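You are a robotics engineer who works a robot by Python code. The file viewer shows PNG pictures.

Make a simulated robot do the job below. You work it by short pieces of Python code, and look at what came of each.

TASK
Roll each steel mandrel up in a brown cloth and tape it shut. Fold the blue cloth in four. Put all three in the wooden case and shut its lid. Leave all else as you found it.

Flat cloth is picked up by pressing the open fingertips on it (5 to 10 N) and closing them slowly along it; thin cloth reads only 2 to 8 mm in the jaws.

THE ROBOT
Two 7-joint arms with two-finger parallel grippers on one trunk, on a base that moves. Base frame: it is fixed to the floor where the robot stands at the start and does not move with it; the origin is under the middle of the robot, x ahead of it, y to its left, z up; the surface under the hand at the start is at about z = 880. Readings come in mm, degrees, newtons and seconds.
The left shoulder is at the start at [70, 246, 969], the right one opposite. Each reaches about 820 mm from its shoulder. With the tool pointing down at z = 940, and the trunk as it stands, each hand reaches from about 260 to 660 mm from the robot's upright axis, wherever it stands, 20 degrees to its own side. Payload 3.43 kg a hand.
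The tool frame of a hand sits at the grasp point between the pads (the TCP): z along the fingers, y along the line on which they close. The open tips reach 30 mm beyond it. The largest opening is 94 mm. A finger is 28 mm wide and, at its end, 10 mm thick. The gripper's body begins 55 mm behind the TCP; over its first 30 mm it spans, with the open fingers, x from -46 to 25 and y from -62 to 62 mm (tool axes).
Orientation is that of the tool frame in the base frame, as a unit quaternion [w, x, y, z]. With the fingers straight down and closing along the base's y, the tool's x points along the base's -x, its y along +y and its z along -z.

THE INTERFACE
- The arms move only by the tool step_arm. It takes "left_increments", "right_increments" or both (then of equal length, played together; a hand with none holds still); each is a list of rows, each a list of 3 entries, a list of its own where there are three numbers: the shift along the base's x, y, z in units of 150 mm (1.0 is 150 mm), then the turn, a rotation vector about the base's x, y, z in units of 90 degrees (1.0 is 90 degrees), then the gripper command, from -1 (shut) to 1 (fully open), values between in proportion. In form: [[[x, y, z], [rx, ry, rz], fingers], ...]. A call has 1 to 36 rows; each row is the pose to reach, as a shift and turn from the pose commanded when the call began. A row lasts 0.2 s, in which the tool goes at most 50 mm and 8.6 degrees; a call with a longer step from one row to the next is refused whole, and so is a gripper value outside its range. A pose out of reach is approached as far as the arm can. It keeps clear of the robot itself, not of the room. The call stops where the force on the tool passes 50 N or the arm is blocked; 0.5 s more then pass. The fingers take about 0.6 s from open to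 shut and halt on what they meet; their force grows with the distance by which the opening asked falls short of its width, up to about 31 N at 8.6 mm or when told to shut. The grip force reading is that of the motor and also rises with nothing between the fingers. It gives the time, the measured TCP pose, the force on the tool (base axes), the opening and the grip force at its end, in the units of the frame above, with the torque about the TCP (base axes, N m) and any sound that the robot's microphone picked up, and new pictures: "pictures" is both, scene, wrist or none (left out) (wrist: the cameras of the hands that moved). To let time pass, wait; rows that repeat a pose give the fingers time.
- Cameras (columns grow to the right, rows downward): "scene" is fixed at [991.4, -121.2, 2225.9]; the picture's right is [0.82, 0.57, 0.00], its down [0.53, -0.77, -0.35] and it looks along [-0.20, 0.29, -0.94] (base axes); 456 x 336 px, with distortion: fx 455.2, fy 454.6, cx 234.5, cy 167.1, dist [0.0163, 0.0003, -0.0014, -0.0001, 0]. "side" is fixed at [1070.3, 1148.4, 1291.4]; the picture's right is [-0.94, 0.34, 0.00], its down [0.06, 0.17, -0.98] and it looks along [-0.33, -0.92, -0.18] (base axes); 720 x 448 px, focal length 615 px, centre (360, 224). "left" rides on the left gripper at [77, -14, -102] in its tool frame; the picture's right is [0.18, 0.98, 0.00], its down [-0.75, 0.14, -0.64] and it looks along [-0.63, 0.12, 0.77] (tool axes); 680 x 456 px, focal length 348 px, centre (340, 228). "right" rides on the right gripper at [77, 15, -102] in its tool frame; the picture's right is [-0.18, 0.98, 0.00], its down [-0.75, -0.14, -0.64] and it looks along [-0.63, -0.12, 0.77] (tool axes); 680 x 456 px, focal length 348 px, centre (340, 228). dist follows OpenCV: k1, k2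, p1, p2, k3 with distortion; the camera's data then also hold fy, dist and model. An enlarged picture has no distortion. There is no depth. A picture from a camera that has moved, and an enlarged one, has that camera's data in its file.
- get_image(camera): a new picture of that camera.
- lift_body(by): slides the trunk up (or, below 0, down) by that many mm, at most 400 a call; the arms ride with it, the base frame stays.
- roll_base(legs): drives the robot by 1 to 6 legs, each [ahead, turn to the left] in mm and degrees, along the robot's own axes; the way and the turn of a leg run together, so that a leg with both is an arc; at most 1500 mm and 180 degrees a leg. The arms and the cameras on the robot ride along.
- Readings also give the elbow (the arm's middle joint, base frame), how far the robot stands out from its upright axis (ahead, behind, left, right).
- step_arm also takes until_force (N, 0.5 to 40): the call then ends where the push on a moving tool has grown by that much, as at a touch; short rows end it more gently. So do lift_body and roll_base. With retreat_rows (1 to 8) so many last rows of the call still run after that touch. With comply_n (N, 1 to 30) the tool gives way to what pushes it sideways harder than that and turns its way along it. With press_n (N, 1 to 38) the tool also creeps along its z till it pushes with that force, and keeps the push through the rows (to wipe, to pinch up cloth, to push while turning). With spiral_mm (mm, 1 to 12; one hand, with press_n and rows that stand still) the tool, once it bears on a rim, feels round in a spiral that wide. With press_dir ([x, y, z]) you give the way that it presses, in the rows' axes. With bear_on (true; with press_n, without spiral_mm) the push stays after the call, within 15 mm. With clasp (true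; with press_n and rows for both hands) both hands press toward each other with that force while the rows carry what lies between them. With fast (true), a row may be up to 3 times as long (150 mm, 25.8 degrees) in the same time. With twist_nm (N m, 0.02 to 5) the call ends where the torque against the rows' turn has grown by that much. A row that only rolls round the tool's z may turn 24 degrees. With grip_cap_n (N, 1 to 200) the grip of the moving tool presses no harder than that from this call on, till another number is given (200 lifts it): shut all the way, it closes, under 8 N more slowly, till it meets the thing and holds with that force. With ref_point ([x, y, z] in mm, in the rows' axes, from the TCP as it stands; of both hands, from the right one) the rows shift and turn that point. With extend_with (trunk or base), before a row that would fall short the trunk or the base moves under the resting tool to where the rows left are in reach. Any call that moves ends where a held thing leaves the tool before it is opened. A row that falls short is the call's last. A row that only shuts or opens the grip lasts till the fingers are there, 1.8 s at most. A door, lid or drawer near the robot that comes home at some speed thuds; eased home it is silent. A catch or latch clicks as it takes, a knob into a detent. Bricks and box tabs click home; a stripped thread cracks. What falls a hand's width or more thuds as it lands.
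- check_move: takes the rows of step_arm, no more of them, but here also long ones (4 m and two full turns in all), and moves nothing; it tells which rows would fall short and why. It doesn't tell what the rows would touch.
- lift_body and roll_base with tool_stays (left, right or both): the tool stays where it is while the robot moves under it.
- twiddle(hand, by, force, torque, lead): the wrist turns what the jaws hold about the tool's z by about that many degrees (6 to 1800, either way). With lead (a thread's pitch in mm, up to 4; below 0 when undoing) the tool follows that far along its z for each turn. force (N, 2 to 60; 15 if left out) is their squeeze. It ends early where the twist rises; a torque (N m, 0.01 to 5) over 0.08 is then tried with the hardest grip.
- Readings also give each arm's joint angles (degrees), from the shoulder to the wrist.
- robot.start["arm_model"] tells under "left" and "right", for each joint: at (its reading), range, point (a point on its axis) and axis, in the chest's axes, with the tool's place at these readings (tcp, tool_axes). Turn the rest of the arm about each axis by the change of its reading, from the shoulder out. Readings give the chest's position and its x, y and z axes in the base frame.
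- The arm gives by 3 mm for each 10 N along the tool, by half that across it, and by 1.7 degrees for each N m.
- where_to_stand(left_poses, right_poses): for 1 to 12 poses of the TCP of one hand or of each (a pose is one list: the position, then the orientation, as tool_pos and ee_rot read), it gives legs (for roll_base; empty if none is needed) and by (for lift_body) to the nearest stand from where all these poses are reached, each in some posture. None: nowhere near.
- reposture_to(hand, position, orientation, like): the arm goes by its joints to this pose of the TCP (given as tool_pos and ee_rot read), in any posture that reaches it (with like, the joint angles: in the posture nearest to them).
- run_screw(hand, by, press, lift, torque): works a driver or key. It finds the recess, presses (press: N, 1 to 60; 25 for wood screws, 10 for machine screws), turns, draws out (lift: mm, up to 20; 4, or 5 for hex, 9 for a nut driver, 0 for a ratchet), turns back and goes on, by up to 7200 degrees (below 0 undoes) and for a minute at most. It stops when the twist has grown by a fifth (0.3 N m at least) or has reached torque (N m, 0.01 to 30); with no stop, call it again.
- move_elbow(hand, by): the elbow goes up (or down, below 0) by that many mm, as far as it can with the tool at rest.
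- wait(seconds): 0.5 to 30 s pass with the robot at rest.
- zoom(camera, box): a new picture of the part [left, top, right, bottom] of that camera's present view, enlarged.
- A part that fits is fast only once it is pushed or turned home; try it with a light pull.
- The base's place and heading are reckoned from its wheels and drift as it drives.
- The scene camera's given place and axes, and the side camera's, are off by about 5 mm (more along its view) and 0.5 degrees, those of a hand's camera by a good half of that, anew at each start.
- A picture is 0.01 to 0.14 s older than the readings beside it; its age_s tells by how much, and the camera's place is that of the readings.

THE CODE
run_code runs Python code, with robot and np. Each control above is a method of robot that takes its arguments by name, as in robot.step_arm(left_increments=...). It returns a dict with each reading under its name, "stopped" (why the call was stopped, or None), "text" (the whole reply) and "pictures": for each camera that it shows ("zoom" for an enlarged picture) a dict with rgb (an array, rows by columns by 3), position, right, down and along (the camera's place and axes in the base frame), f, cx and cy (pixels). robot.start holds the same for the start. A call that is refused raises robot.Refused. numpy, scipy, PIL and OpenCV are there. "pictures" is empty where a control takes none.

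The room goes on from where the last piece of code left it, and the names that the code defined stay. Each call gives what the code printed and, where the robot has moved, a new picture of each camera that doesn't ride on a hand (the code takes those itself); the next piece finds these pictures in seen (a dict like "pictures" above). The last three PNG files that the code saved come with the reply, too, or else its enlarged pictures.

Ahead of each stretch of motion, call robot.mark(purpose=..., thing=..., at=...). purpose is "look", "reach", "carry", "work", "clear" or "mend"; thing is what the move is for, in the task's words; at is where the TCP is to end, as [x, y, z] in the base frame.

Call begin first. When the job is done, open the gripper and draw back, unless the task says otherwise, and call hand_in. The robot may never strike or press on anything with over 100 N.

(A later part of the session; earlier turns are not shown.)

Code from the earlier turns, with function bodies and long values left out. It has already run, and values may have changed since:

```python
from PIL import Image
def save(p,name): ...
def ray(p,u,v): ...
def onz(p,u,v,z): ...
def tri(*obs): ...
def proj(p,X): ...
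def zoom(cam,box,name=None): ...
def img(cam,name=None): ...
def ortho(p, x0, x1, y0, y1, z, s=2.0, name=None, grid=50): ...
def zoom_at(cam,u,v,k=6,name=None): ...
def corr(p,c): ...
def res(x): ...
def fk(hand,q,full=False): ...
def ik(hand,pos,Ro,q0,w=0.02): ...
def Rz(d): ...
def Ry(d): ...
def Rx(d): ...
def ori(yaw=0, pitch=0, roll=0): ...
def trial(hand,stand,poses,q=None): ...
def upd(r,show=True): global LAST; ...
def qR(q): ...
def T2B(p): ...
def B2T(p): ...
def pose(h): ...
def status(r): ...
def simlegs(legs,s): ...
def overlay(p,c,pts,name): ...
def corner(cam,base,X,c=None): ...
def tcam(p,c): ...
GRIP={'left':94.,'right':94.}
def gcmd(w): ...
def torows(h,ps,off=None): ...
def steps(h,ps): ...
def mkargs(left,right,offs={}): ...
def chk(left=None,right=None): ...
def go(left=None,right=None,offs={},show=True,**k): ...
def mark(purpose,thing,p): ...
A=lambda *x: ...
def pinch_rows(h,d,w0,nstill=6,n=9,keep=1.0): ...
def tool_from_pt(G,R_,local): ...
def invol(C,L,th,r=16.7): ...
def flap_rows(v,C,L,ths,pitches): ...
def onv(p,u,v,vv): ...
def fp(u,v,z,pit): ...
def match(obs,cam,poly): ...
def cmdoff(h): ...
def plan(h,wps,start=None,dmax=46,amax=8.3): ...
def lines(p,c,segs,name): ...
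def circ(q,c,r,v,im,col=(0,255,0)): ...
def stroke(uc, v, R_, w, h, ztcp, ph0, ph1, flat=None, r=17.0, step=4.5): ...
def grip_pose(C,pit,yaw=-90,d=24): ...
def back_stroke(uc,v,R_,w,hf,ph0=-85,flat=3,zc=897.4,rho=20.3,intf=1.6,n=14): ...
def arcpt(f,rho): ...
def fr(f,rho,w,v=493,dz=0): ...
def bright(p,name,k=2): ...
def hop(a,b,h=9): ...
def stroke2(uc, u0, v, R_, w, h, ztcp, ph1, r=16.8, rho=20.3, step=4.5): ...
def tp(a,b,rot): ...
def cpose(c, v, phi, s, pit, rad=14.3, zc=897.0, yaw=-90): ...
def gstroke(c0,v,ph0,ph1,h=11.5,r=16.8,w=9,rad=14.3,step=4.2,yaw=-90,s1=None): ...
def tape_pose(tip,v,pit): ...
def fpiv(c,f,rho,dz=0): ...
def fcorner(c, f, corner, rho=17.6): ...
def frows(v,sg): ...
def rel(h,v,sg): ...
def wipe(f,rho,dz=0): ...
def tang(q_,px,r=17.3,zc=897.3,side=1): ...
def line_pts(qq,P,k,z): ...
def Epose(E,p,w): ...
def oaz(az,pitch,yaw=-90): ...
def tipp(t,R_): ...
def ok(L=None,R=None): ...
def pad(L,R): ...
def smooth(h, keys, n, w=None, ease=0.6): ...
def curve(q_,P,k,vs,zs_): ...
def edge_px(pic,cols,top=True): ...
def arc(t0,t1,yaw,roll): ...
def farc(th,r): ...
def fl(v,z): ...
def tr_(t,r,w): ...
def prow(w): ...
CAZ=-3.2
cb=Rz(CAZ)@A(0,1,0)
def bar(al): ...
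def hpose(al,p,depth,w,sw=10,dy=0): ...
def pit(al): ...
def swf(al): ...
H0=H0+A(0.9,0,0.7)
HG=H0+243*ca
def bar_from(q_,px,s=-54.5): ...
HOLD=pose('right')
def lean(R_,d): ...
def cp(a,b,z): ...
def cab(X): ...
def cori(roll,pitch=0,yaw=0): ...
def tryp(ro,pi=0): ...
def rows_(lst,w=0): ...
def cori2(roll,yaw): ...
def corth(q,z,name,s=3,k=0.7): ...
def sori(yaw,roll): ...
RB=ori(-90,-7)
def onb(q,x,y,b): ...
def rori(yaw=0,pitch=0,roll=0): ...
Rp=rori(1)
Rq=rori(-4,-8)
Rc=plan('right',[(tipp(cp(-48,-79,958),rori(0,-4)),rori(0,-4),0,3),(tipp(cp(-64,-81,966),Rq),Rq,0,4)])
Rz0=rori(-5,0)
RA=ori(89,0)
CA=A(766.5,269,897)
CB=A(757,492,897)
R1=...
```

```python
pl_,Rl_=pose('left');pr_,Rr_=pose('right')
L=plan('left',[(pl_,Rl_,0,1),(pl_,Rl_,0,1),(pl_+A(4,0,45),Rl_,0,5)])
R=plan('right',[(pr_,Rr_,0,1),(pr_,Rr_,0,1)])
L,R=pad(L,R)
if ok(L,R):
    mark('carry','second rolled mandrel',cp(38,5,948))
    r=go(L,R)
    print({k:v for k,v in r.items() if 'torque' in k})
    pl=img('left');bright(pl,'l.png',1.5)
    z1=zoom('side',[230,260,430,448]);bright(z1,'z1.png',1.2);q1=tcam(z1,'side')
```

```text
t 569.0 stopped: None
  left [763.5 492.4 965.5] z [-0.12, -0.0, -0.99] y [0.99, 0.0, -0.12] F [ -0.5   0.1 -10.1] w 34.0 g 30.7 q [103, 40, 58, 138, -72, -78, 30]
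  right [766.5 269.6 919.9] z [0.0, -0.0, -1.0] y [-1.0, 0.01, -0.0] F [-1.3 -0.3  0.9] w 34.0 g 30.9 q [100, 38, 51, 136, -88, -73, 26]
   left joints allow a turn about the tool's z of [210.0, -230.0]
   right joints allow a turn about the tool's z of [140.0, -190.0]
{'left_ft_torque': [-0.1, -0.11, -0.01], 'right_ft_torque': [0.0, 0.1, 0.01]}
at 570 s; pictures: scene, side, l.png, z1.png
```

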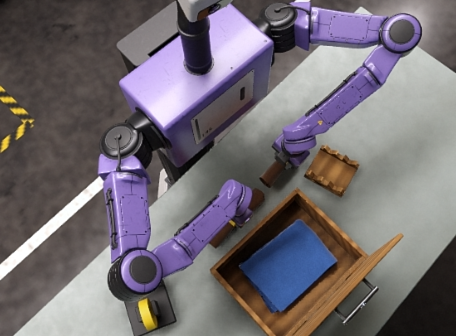

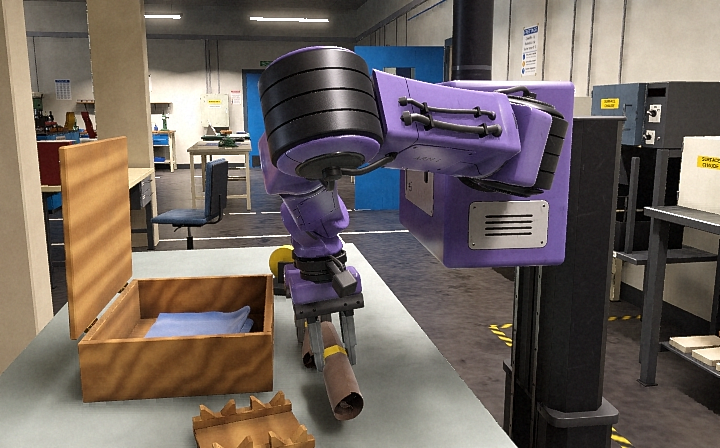

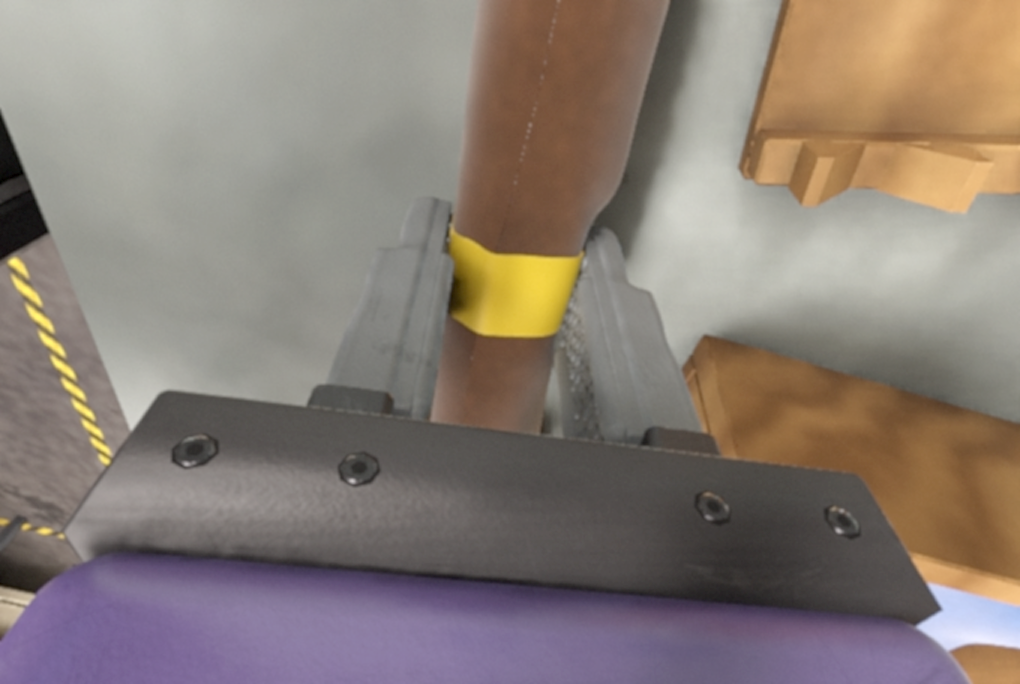

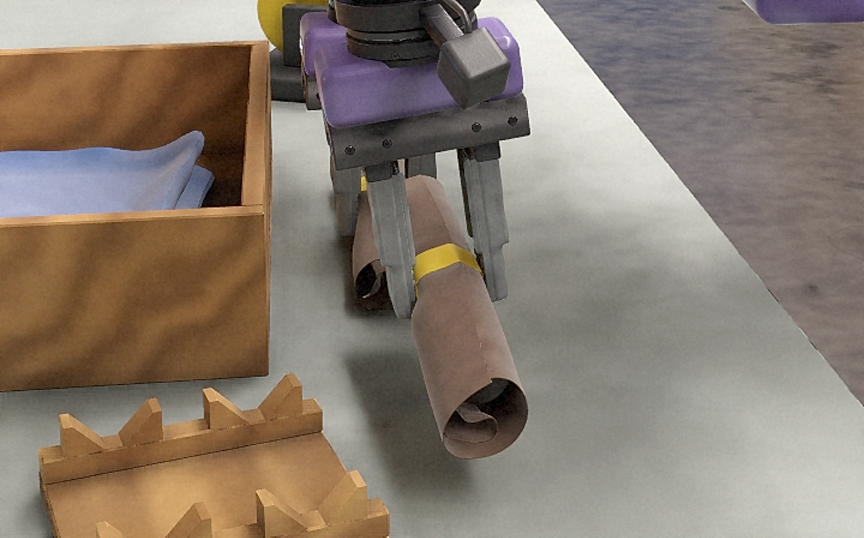

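```python
RBt=Rz(CAZ-3)@ori(-90,0)
keys=[((785,489,992),ori(-90,-6)),((870,455,1018),ori(-92,-3)),((975,335,1016),ori(-95,0)),(cp(39,6,990),RBt),(cp(40,0,931),RBt)]
L=smooth('left',keys,20,w=0,ease=0.85)
L2=plan('left',[(tipp(cp(40,0,909),RBt),RBt,0,8)],start=L[-1])
if ok(L+L2,None):
    mark('carry','second rolled mandrel',tipp(cp(40,0,917),RBt))
    r=go(L,None)
    if r['stopped'] is None:
        L2=plan('left',[(tipp(cp(40,0,909),RBt),RBt,0,8)])
        r=go(L2,None,until_force=8)
    p,R_=pose('left');print(cab(p+30*R_[:,2]))
    pl=img('left');bright(pl,'l.png',1.5)
    z1=zoom('side',[90,240,290,380]);bright(z1,'z1.png',1.2);q1=tcam(z1,'side')
```

```text
t 574.9 stopped: None
  left [1011.7  263.4  960.8] z [0.0, 0.0, -1.0] y [0.99, -0.11, 0.0] F [ 0.  -0.1 -8.8] w 34.0 g 31.1 q [88, -11, 71, 50, -53, -89, -6]
  right [767.  269.3 919.9] z [0.0, -0.0, -1.0] y [-1.0, 0.01, -0.0] F [-0.9  0.1  1.4] w 34.0 g 31.1 q [100, 38, 51, 135, -89, -73, 26]
   left joints allow a turn about the tool's z of [170.0, -190.0]
t 577.0 stopped: stopped in row 7 (left hand): the force on the tool changed by as much as was asked; the commanded pose now lies on the row's line, as far along as the tool got
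  left [1010.5  263.1  949. ] z [-0.0, 0.0, -1.0] y [0.99, -0.11, -0.0] F [-1.4  0.5 -4.7] w 34.0 g 31.0 q [87, -12, 70, 48, -54, -88, -7]
  right [766.9 269.3 919.9] z [0.0, -0.0, -1.0] y [-1.0, 0.01, -0.0] F [0.1 0.2 0.7] w 34.0 g 31.4 q [100, 38, 51, 135, -89, -73, 27]
   left joints allow a turn about the tool's z of [170.0, -190.0]
   stopped in row 7 (left hand) the force on the tool changed by as much as was asked; the commanded pose now lies on the row's line, as far along as the tool got
[ 39.6  -0.6 919. ]
at 577 s; pictures: scene, side, l.png, z1.png
```

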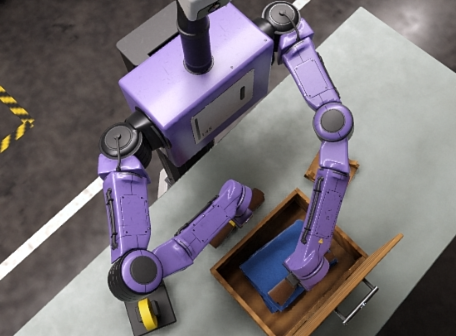

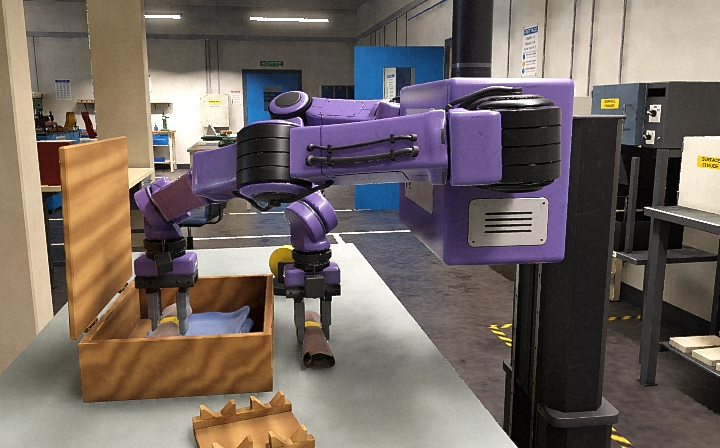

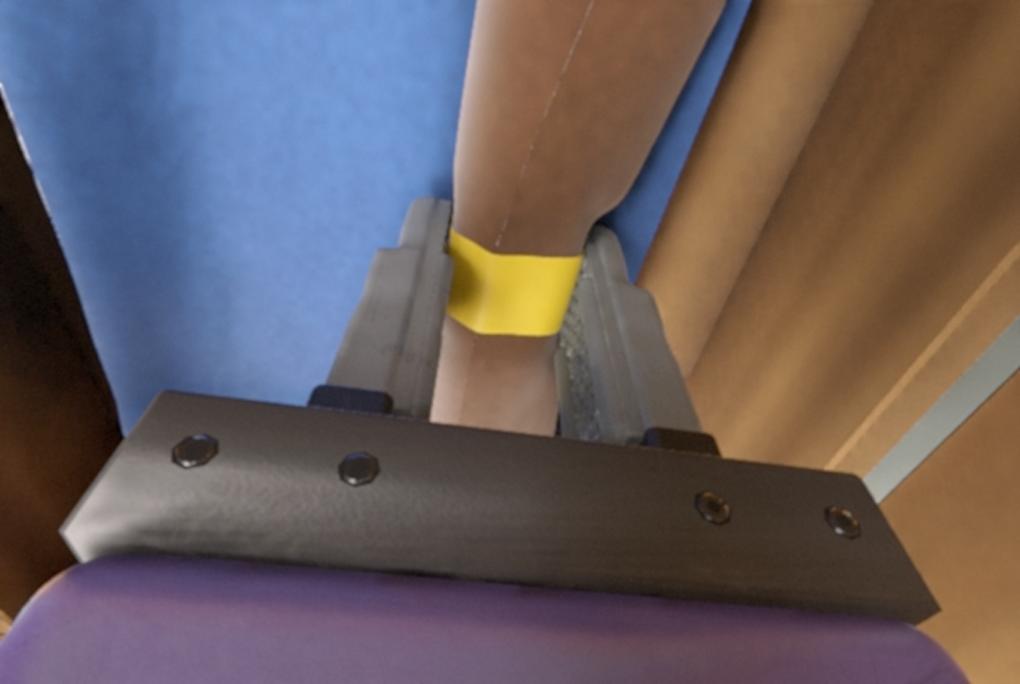

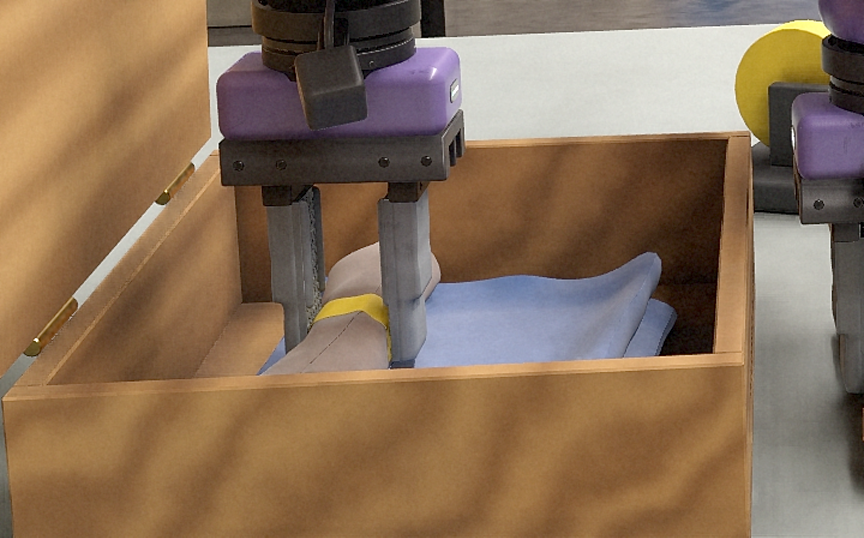

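```python
p,R_=pose('left')
L0=plan('left',[(p-A(0,0,1.5),R_,0,1),(p-A(0,0,1.5),R_,44,1),(p-A(0,0,1.5),R_,52,1)])
keys=[(cp(40,1,965),RBt),(cp(28,35,1020),ori(-94)),((930,460,1062),ori(-85)),((850,660,1070),ori(-70))]
Ls=smooth('left',keys,19,ease=0.8);Ls=[(x[0],x[1],52 if i<7 else min(94,52+6*(i-6))) for i,x in enumerate(Ls)]
L=L0+Ls
if ok(L,None):
    mark('clear','second rolled mandrel',L[-1][0])
    r=go(L,None)
    z2=zoom('scene',[225,205,345,322]);q2=tcam(z2,'scene');_=corth(q2,925,'o.png')
    z1=zoom('side',[90,240,290,380]);bright(z1,'z1.png',1.2);q1=tcam(z1,'side')
```

```text
Traceback (most recent call last):
  File "code204", line 8, in <module>
    r=go(L,None)
  File "code17", line 53, in go
    r=robot.step_arm(**mkargs(left,right,offs),**k)
Refused: row 12 steps farther than a row can; nothing moved
at 577 s; pictures: scene, side
```

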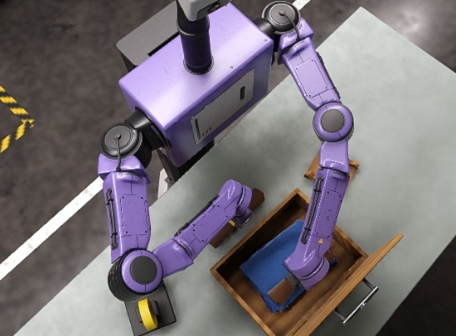

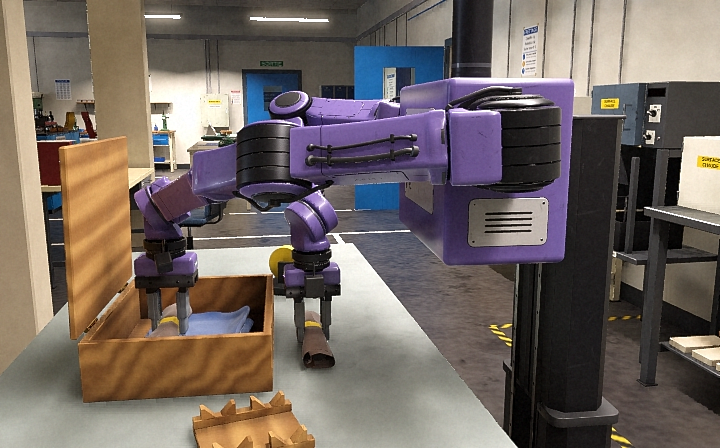

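```python
Ls=smooth('left',keys,22,ease=0.7);Ls=[(x[0],x[1],52 if i<8 else min(94,52+6*(i-7))) for i,x in enumerate(Ls)]
L=L0+Ls
print(max(np.linalg.norm(a[0]-b[0]) for a,b in zip(L,L[1:])))
if ok(L,None):
    mark('clear','second rolled mandrel',L[-1][0])
    r=go(L,None)
    z2=zoom('scene',[225,205,345,322]);q2=tcam(z2,'scene');_=corth(q2,925,'o.png')
    z1=zoom('side',[90,240,290,380]);bright(z1,'z1.png',1.2);q1=tcam(z1,'side')
```

```text
42.37387388480631
t 582.7 stopped: None
  left [ 849.5  660.4 1098.7] z [0.0, -0.0, -1.0] y [0.94, 0.35, 0.0] F [-0.4 -0.2 -1.3] w 94.1 g 0.1 q [131, 84, 55, 139, -46, -111, 24]
  right [766.7 269.5 919.9] z [0.0, -0.0, -1.0] y [-1.0, 0.01, -0.0] F [ 0.5 -0.6  0.3] w 34.0 g 31.1 q [100, 38, 51, 135, -89, -73, 27]
   left joints allow a turn about the tool's z of [190.0, -150.0]
at 583 s; pictures: scene, side, o.png, z1.png
```

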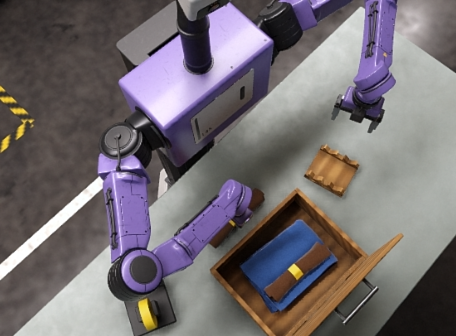

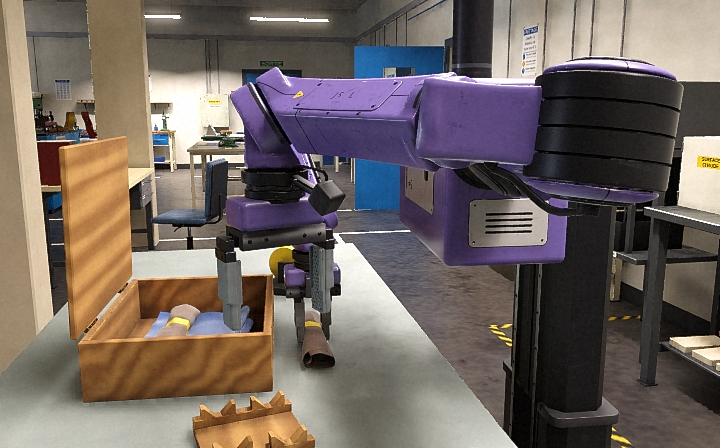

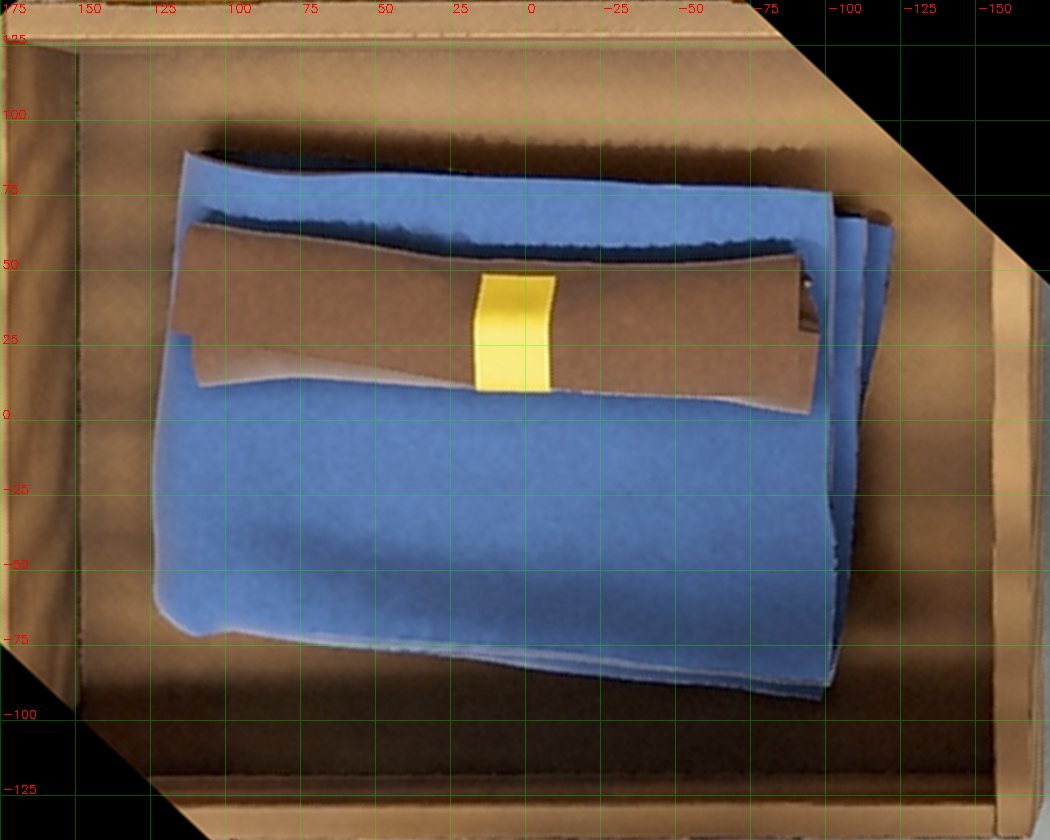

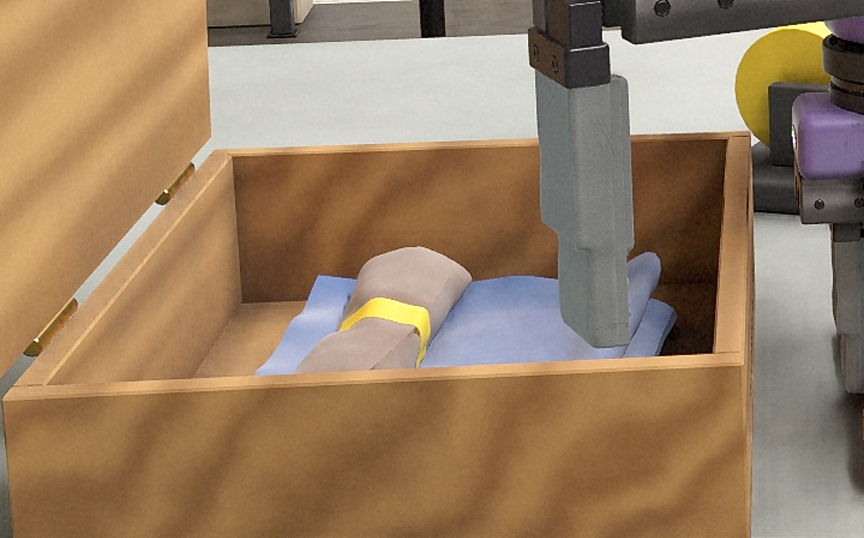

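```python
RAt=Rz(CAZ-3)@ori(90,0)
keys=[((769,269,950),ori(89)),((795,268,1004),ori(88)),((860,268,1016),ori(86)),(cp(-44,2,990),RAt),(cp(-38,2,932),RAt)]
R=smooth('right',keys,19,w=0,ease=0.9)
R2=plan('right',[(tipp(cp(-38,2,909),RAt),RAt,0,8)],start=R[-1])
print(max(np.linalg.norm(a[0]-b[0]) for a,b in zip(R,R[1:])))
if ok(None,R+R2):
    mark('carry','first rolled mandrel',tipp(cp(-38,2,918),RAt))
    r=go(None,R)
    if r['stopped'] is None:
        R2=plan('right',[(tipp(cp(-38,2,909),RAt),RAt,0,8)])
        r=go(None,R2,until_force=9)
    p,R_=pose('right');print(cab(p+30*R_[:,2]),r['right_ft_torque'])
    pr=img('right');bright(pr,'r.png',1.5)
    z1=zoom('side',[90,240,290,380]);bright(z1,'z1.png',1.2);q1=tcam(z1,'side')
```

```text
34.624904388895125
t 587.7 stopped: None
  left [ 850.4  660.1 1098.4] z [0.0, -0.0, -1.0] y [0.94, 0.35, -0.0] F [-0.5  0.2 -1. ] w 94.1 g 0.1 q [131, 84, 55, 139, -47, -111, 24]
  right [932.9 270.7 962.1] z [-0.0, 0.0, -1.0] y [-0.99, 0.11, 0.0] F [ 0.6  0.5 -7.4] w 33.7 g 30.9 q [102, 32, 60, 106, -65, -77, 4]
   right joints allow a turn about the tool's z of [230.0, -180.0]
t 589.7 stopped: stopped in row 7 (right hand): the force on the tool changed by as much as was asked; the commanded pose now lies on the row's line, as far along as the tool got
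  left [ 850.1  660.2 1098.4] z [0.0, -0.0, -1.0] y [0.94, 0.35, -0.0] F [-0.5 -0.1 -0.1] w 94.1 g 0.0 q [131, 84, 55, 139, -47, -111, 24]
  right [932.6 270.2 951.9] z [0.0, -0.0, -1.0] y [-0.99, 0.11, -0.0] F [-0.2 -0.2 -3.7] w 33.7 g 31.0 q [101, 32, 59, 105, -66, -75, 4]
   right joints allow a turn about the tool's z of [230.0, -180.0]
   stopped in row 7 (right hand) the force on the tool changed by as much as was asked; the commanded pose now lies on the row's line, as far along as the tool got
[-38.6   2.  921.9] [-0.01, 0.04, 0.01]
at 590 s; pictures: scene, side, r.png, z1.png
```

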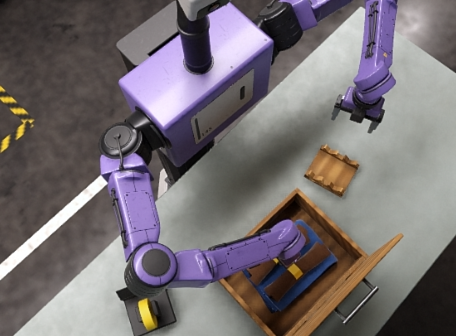

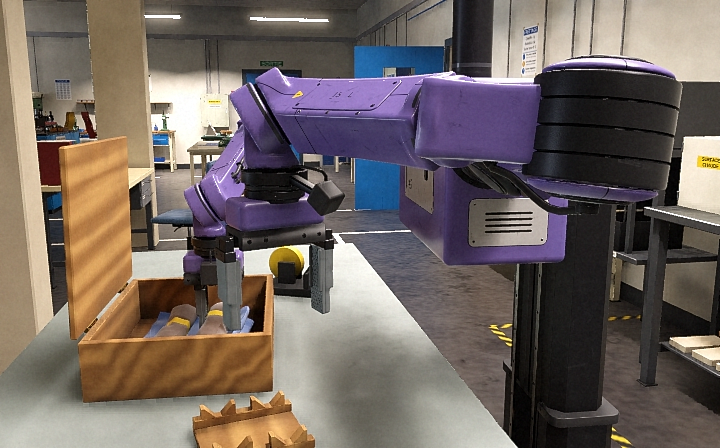

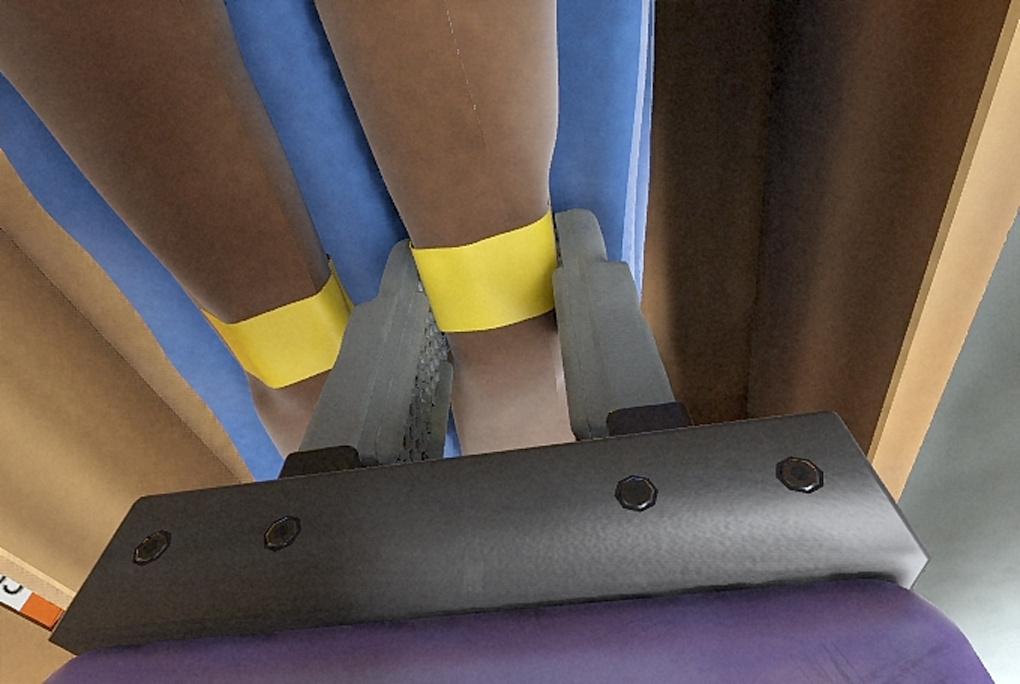

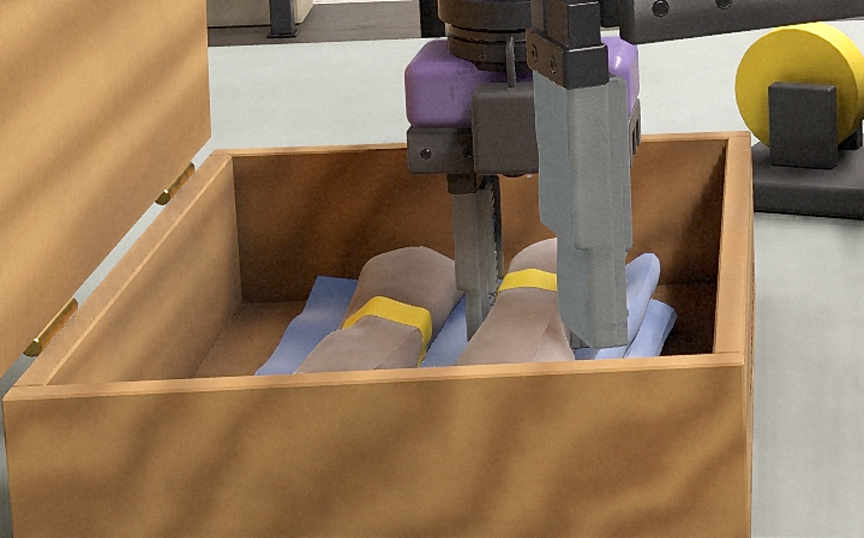

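```python
p,R_=pose('right');RH=HOLD[1];tH=HOLD[0]+30*RH[:,2]
R0_=plan('right',[(p-A(0,0,1.5),R_,0,1),(p-A(0,0,1.5),R_,44,1),(p-A(0,0,1.5),R_,51,1)])
keys=[(cp(-38,2,968),RAt),((950,264,1100),ori(86,5)),((1020,255,1245),ori(87,14)),((1092,252,1288),lean(RH,10)),(tH-68*RH[:,2]+A(2,0,0),lean(RH,4))]
Rs=smooth('right',keys,22,ease=0.8);Rs=[(x[0],x[1],51 if i<7 else max(25,51-4*(i-6))) for i,x in enumerate(Rs)]
Rall=R0_+Rs
print(max(np.linalg.norm(a[0]-b[0]) for a,b in zip(Rall,Rall[1:])),[int(x[0][2]) for x in Rs])
if ok(None,Rall):
    mark('clear','first rolled mandrel',Rs[8][0])
    r=go(None,Rall[:12])
    pr=img('right');bright(pr,'r.png',1.5)
    mark('reach','lid of the wooden case',HOLD[0])
    if r['stopped'] is None:
        r=go(None,Rall[12:])
    pr=img('right');bright(pr,'r2.png',1.5);qr=tcam(pr,'right')
    z1=zoom('side',[20,60,300,410]);bright(z1,'z1.png',1.5);q1=tcam(z1,'side')
```

```text
40.388334306558775 [956, 962, 971, 983, 1000, 1022, 1048, 1079, 1113, 1149, 1187, 1224, 1256, 1280, 1300, 1313, 1315, 1311, 1305, 1299, 1294, 1290]
t 594.2 stopped: None
  left [ 849.7  660.3 1098.6] z [0.0, -0.0, -1.0] y [0.94, 0.35, -0.0] F [-0.8  0.5 -0.5] w 94.1 g 0.0 q [131, 84, 55, 139, -47, -111, 24]
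  right [ 945.4  265.2 1112.6] z [0.08, 0.0, -1.0] y [-0.99, 0.07, -0.08] F [0.1 0.1 0.2] w 42.6 g 0.0 q [118, 36, 66, 109, -48, -90, 3]
   right joints allow a turn about the tool's z of [240.0, -220.0]
t 597.1 stopped: None
  left [ 849.9  660.6 1098.5] z [0.0, -0.0, -1.0] y [0.94, 0.35, -0.0] F [-0.8 -0.  -1. ] w 94.1 g 0.1 q [131, 84, 55, 139, -46, -111, 24]
  right [1129.8  254.  1290.4] z [0.28, 0.04, -0.96] y [-0.96, 0.06, -0.28] F [ 0.7 -0.2 -0.1] w 26.7 g 0.1 q [119, 14, 75, 51, -36, -106, -22]
   right joints allow a turn about the tool's z of [220.0, -160.0]
at 597 s; pictures: scene, side, r.png, r2.png, z1.png
```

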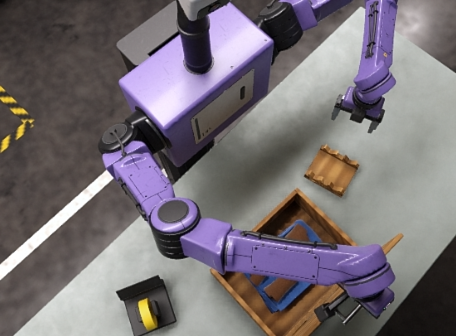

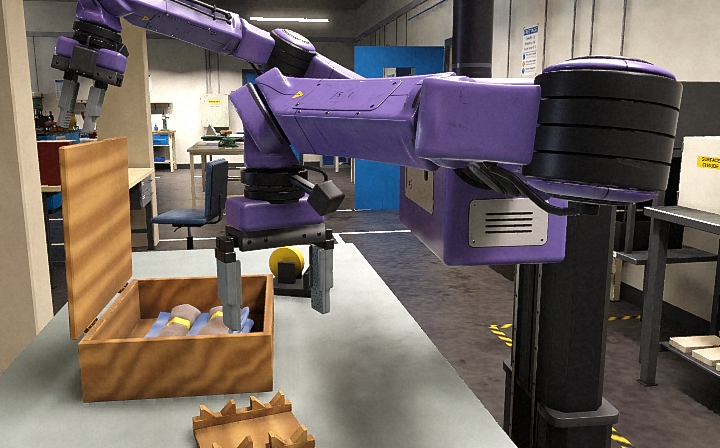

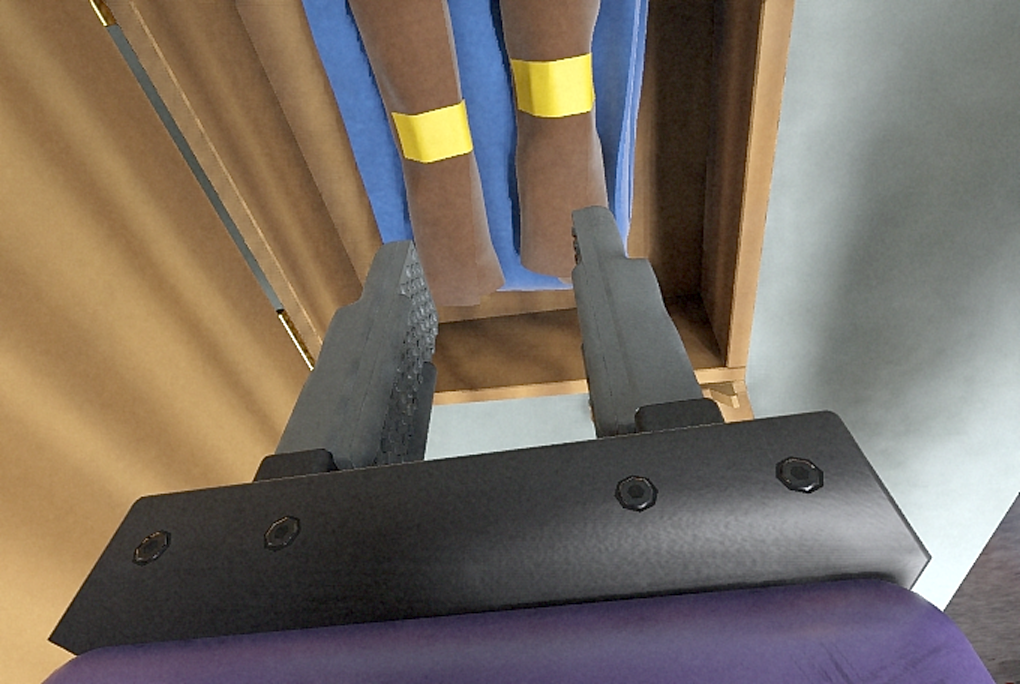

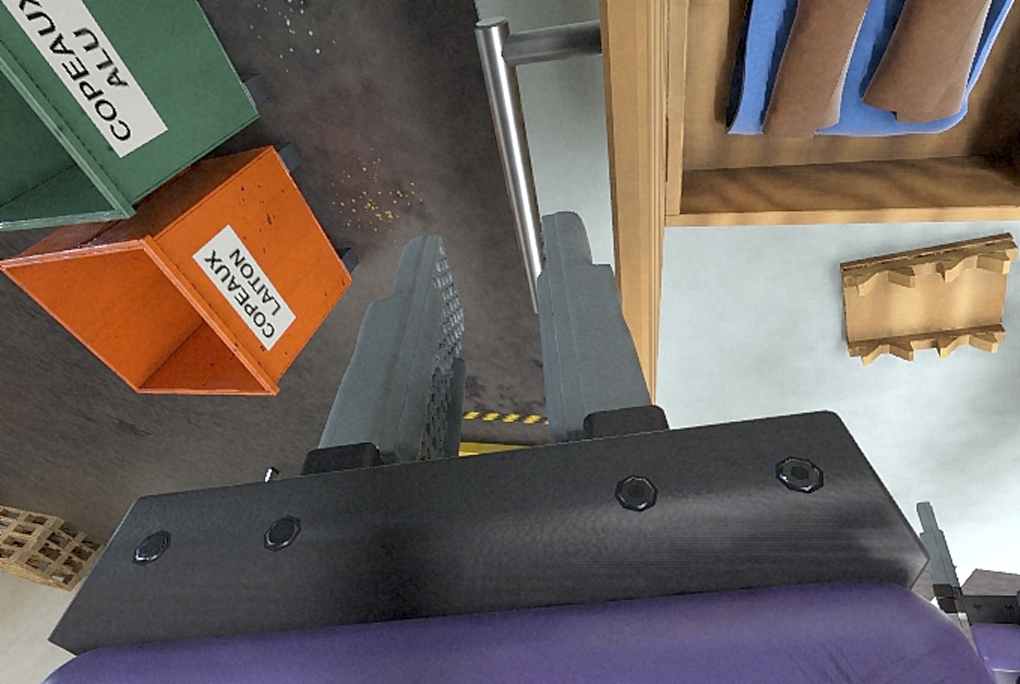

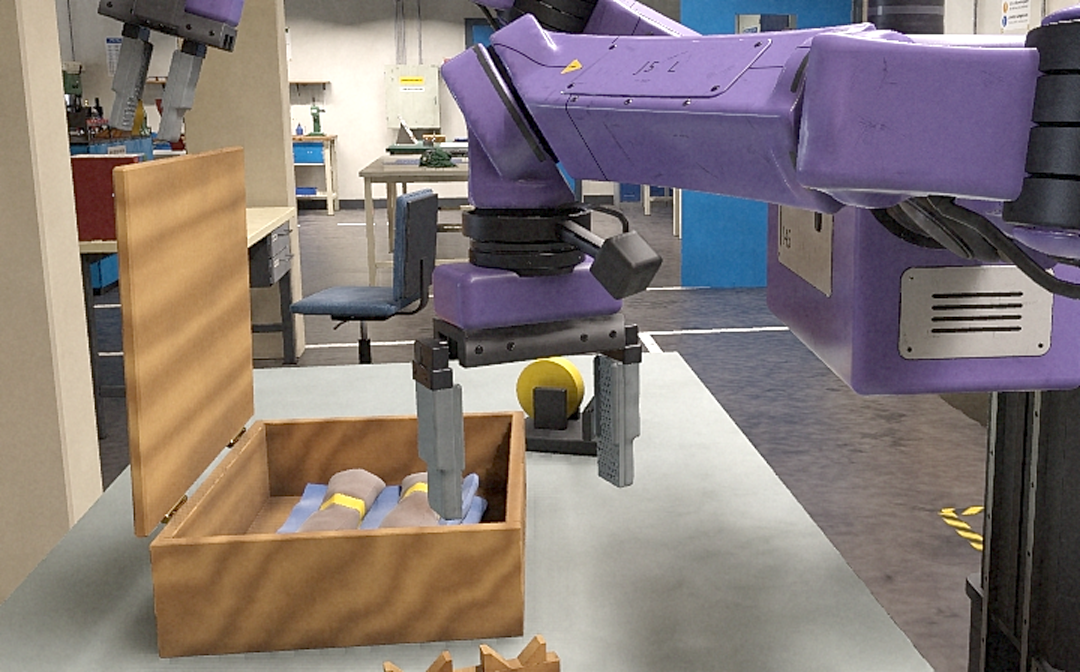

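```python
for al in(86,87.5,89):
    print(al,np.round(bar(al),1),[np.round(proj(qr,bar(al)+cb*s)*1.5) for s in(-60,-40,0,40)])
print(hpose(87.5,pit(87.5),22,25,sw=swf(87.5),dy=-1.5)[0],HOLD[0])
print(H0,HG)
def arc(al,w=14): return hpose(al,pit(al),float(np.interp(al,[0,30,87.5],[19,20,22])),w,sw=swf(al),dy=0)
Rin=smooth('right',[(tH-34*RH[:,2],RH),(tH,RH)],7,w=26,ease=0.6)
als=[87.5-87.5*(k-0.8*np.sin(2*np.pi*k)/(2*np.pi)) for k in np.linspace(0,1,31)[1:]]
Ra=[arc(a_) for a_ in als]
print(np.round(als,1))
print(ok(None,Rin+Ra[::2]+[Ra[-1]]))
```

```text
86 [1136.1  257.4 1217.5] [array([513.,  -3.]), array([525.,  75.]), array([545., 196.]), array([559., 286.])]
87.5 [1142.5  257.  1216.7] [array([492.,   0.]), array([506.,  76.]), array([528., 196.]), array([544., 285.])]
89 [1148.9  256.7 1215.7] [array([472.,   3.]), array([487.,  78.]), array([511., 195.]), array([530., 283.])]
[1142.3  256.6 1224.9] [1144.6  256.  1225.1]
[ 865.6  272.5 1017. ] [1108.2  258.9  972. ]
[86.9 86.2 85.3 84.1 82.6 80.6 78.2 75.2 71.8 68.  63.7 59.  54.1 49.  43.8 38.5 33.4 28.5 23.8 19.5 15.7 12.3  9.3  6.9  4.9  3.4  2.2  1.3  0.6
  0. ]
True
at 597 s; pictures: scene, side
```

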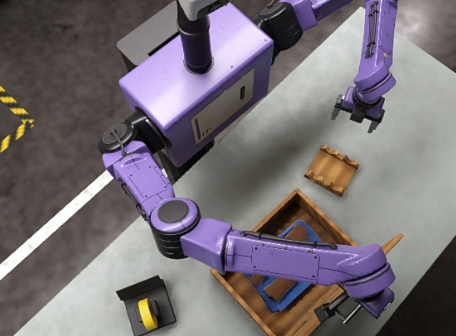

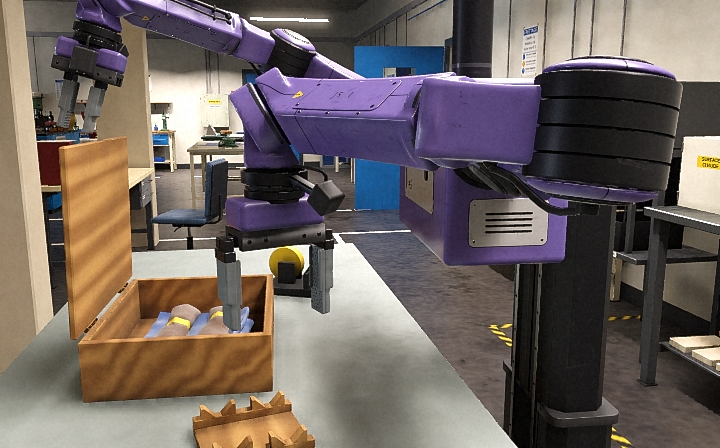

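```python
tH2=tH+A(-1,0,0)
Rin=smooth('right',[(tH2-34*RH[:,2],RH),(tH2,RH)],7,w=26,ease=0.6)
Rin=Rin+[(Rin[-1][0],Rin[-1][1],14)]
if ok(None,Rin):
    mark('reach','lid of the wooden case',Rin[-1][0])
    r=go(None,Rin)
    pr=img('right');bright(pr,'r.png',1.2)
    F=np.array(r['right_ft_force']) if 'right_ft_force' in r else None;print(F)
    if r['stopped'] is None and np.linalg.norm(F)<8:
        als=[87.5-85.5*(k-0.8*np.sin(2*np.pi*k)/(2*np.pi)) for k in np.linspace(0,1,29)[1:]]
        Ra=[arc(a_) for a_ in als]
        if ok(None,Ra):
            mark('work','lid of the wooden case',arc(0)[0])
            r=go(None,Ra)
            pr=img('right');bright(pr,'r2.png',1.2)
            z1=zoom('side',[60,220,300,410]);bright(z1,'z1.png',1.5);q1=tcam(z1,'side')
            print(r['text'][-400:])
```

```text
t 599.4 stopped: None
  left [ 849.7  660.4 1098.6] z [0.0, -0.0, -1.0] y [0.94, 0.35, -0.0] F [-0.2  0.2 -1.4] w 94.1 g 0.1 q [131, 84, 55, 139, -47, -111, 24]
  right [1143.6  255.6 1225.2] z [0.21, 0.04, -0.98] y [-0.98, 0.06, -0.21] F [-0.4 -0.3 -0.5] w 13.5 g 0.2 q [112, 12, 74, 48, -39, -103, -25]
   right joints allow a turn about the tool's z of [220.0, -160.0]
[-0.4 -0.2 -0.5]
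t 605.4 stopped: None
  left [ 849.7  660.2 1098.6] z [0.0, -0.0, -1.0] y [0.94, 0.35, -0.0] F [-0.1  0.5 -1.2] w 94.1 g 0.1 q [131, 84, 55, 139, -47, -111, 24]
  right [ 859.6  274.2 1033.5] z [0.66, -0.17, -0.73] y [-0.74, 0.04, -0.68] F [ 0.5 -1.7 -4.8] w 13.9 g 1.0 q [119, 24, 51, 142, -101, -96, 66]
   right joints allow a turn about the tool's z of [110.0, -240.0]
9.2, 24.1, 50.7, 142.1, -100.6, -96.5, 66.1]
right_elbow: [782.0, -85.0, 1373.0]
right joints allow a turn about the tool's z of: [110.0, -240.0]
trunk travel left (down, up): [-835.0, 5.0]
robot x, y, heading: [551.9, 324.8, -13.4]
stands out: [420.0, 270.0, 600.0, 420.0]
chest position: [552.4, 322.6, 1255.8]
chest axes: [[0.9726, -0.2326, -0.0002], [0.2326, 0.9726, 0.0], [0.0002, -0.0001, 1.0]]
at 605 s; pictures: scene, side, r.png, r2.png, z1.png
```

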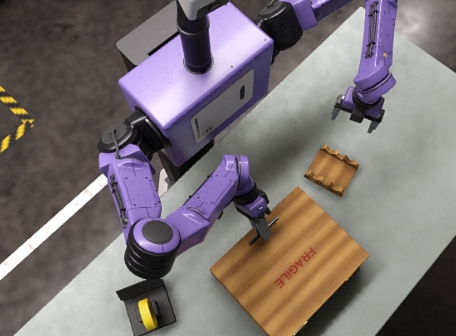

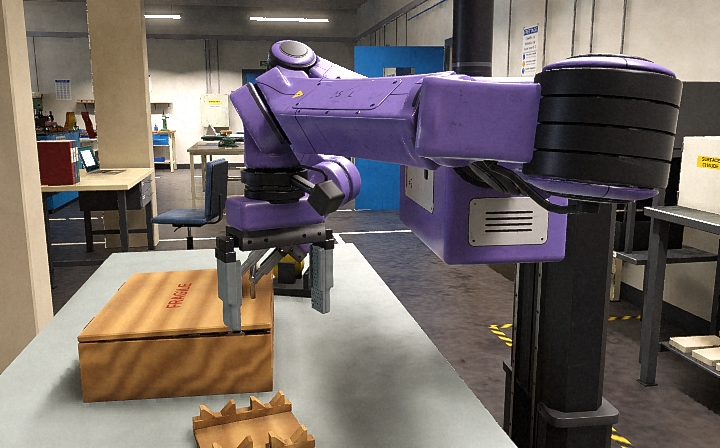

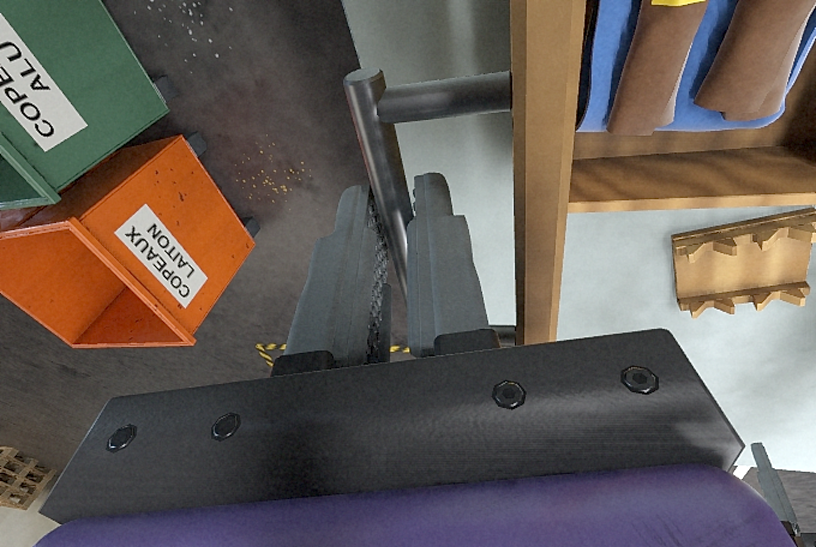

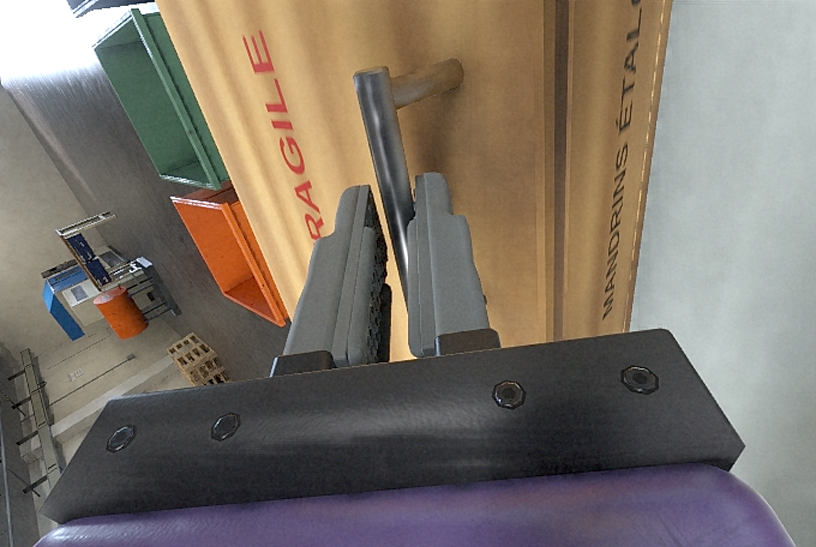

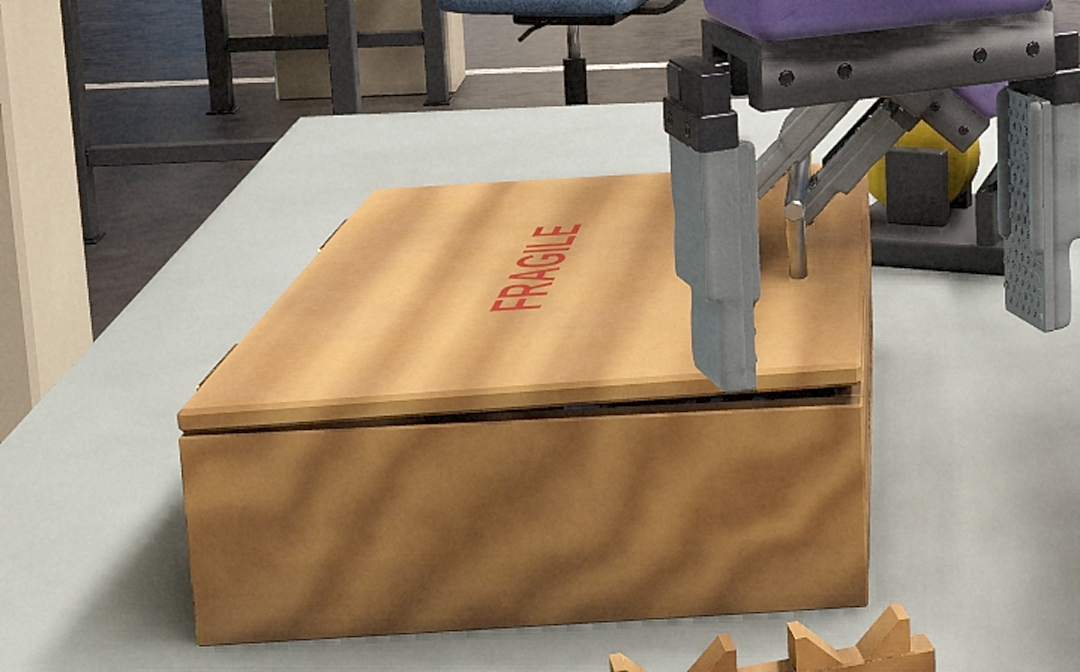

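```python
Ra=[arc(a_) for a_ in(1.4,0.8,0.3,-0.1,-0.5,-0.9)]
if ok(None,Ra):
    mark('work','lid of the wooden case',arc(-0.5)[0])
    r=go(None,Ra,until_force=9)
    print(r['text'][:900])
    pr=img('right');bright(pr,'r2.png',1.2)
    z1=zoom('side',[60,220,300,410]);bright(z1,'z1.png',1.5);q1=tcam(z1,'side')
```

```text
t 607.0 stopped: None
  left [ 849.7  660.4 1098.6] z [0.0, -0.0, -1.0] y [0.94, 0.35, -0.0] F [-0.3  0.4 -1.4] w 94.1 g 0.1 q [131, 84, 55, 139, -47, -111, 24]
  right [ 858.3  274.6 1022.1] z [0.66, -0.18, -0.73] y [-0.74, 0.04, -0.67] F [ 2.  -2.  -0.7] w 13.9 g 0.9 q [118, 22, 50, 141, -101, -97, 68]
   right joints allow a turn about the tool's z of [110.0, -250.0]
clock: 607.0
left_tool_pos: [953.5, 515.0, 1098.6]
left_ee_rot: [0.001, 0.636, 0.772, -0.001]
left_ft_force: [-0.2, 0.4, -1.4]
left_ft_torque: [-0.06, -0.05, -0.01]
left_width: 94.1
left_grasp_force: 0.1
left_joint angles: [131.1, 83.9, 55.1, 138.6, -46.9, -110.8, 23.8]
left_elbow: [795.0, 811.0, 1279.0]
right_tool_pos: [900.2, 132.8, 1022.1]
right_ee_rot: [0.174, -0.562, 0.742, -0.321]
right_ft_force: [1.7, -2.3, -0.7]
right_ft_torque: [0.02, -0.17, 0.2]
right_width: 13.9
right_grasp_force: 0.9
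right_joint angles: [117.8, 22.3, 49.6, 141.1, -101.3, -96.8, 67.9]
right_elbow: [789.0, -79.0, 1368.0]
right joints allow a turn about the tool's z of: [110.0, -250.0]
trunk travel left (down, up): [-835.0, 5.0]
robot x, y, heading: [552.0, 324.8, -13.3]
stands out: [420.0, 270.0, 600.0, 410.0]
chest position: [552.4, 322.7, 1255.8]
chest axes: [[0.9726, -0.2326, -0.0001], [0.2326, 0.9726, -0.00
at 607 s; pictures: scene, side, r2.png, z1.png
```

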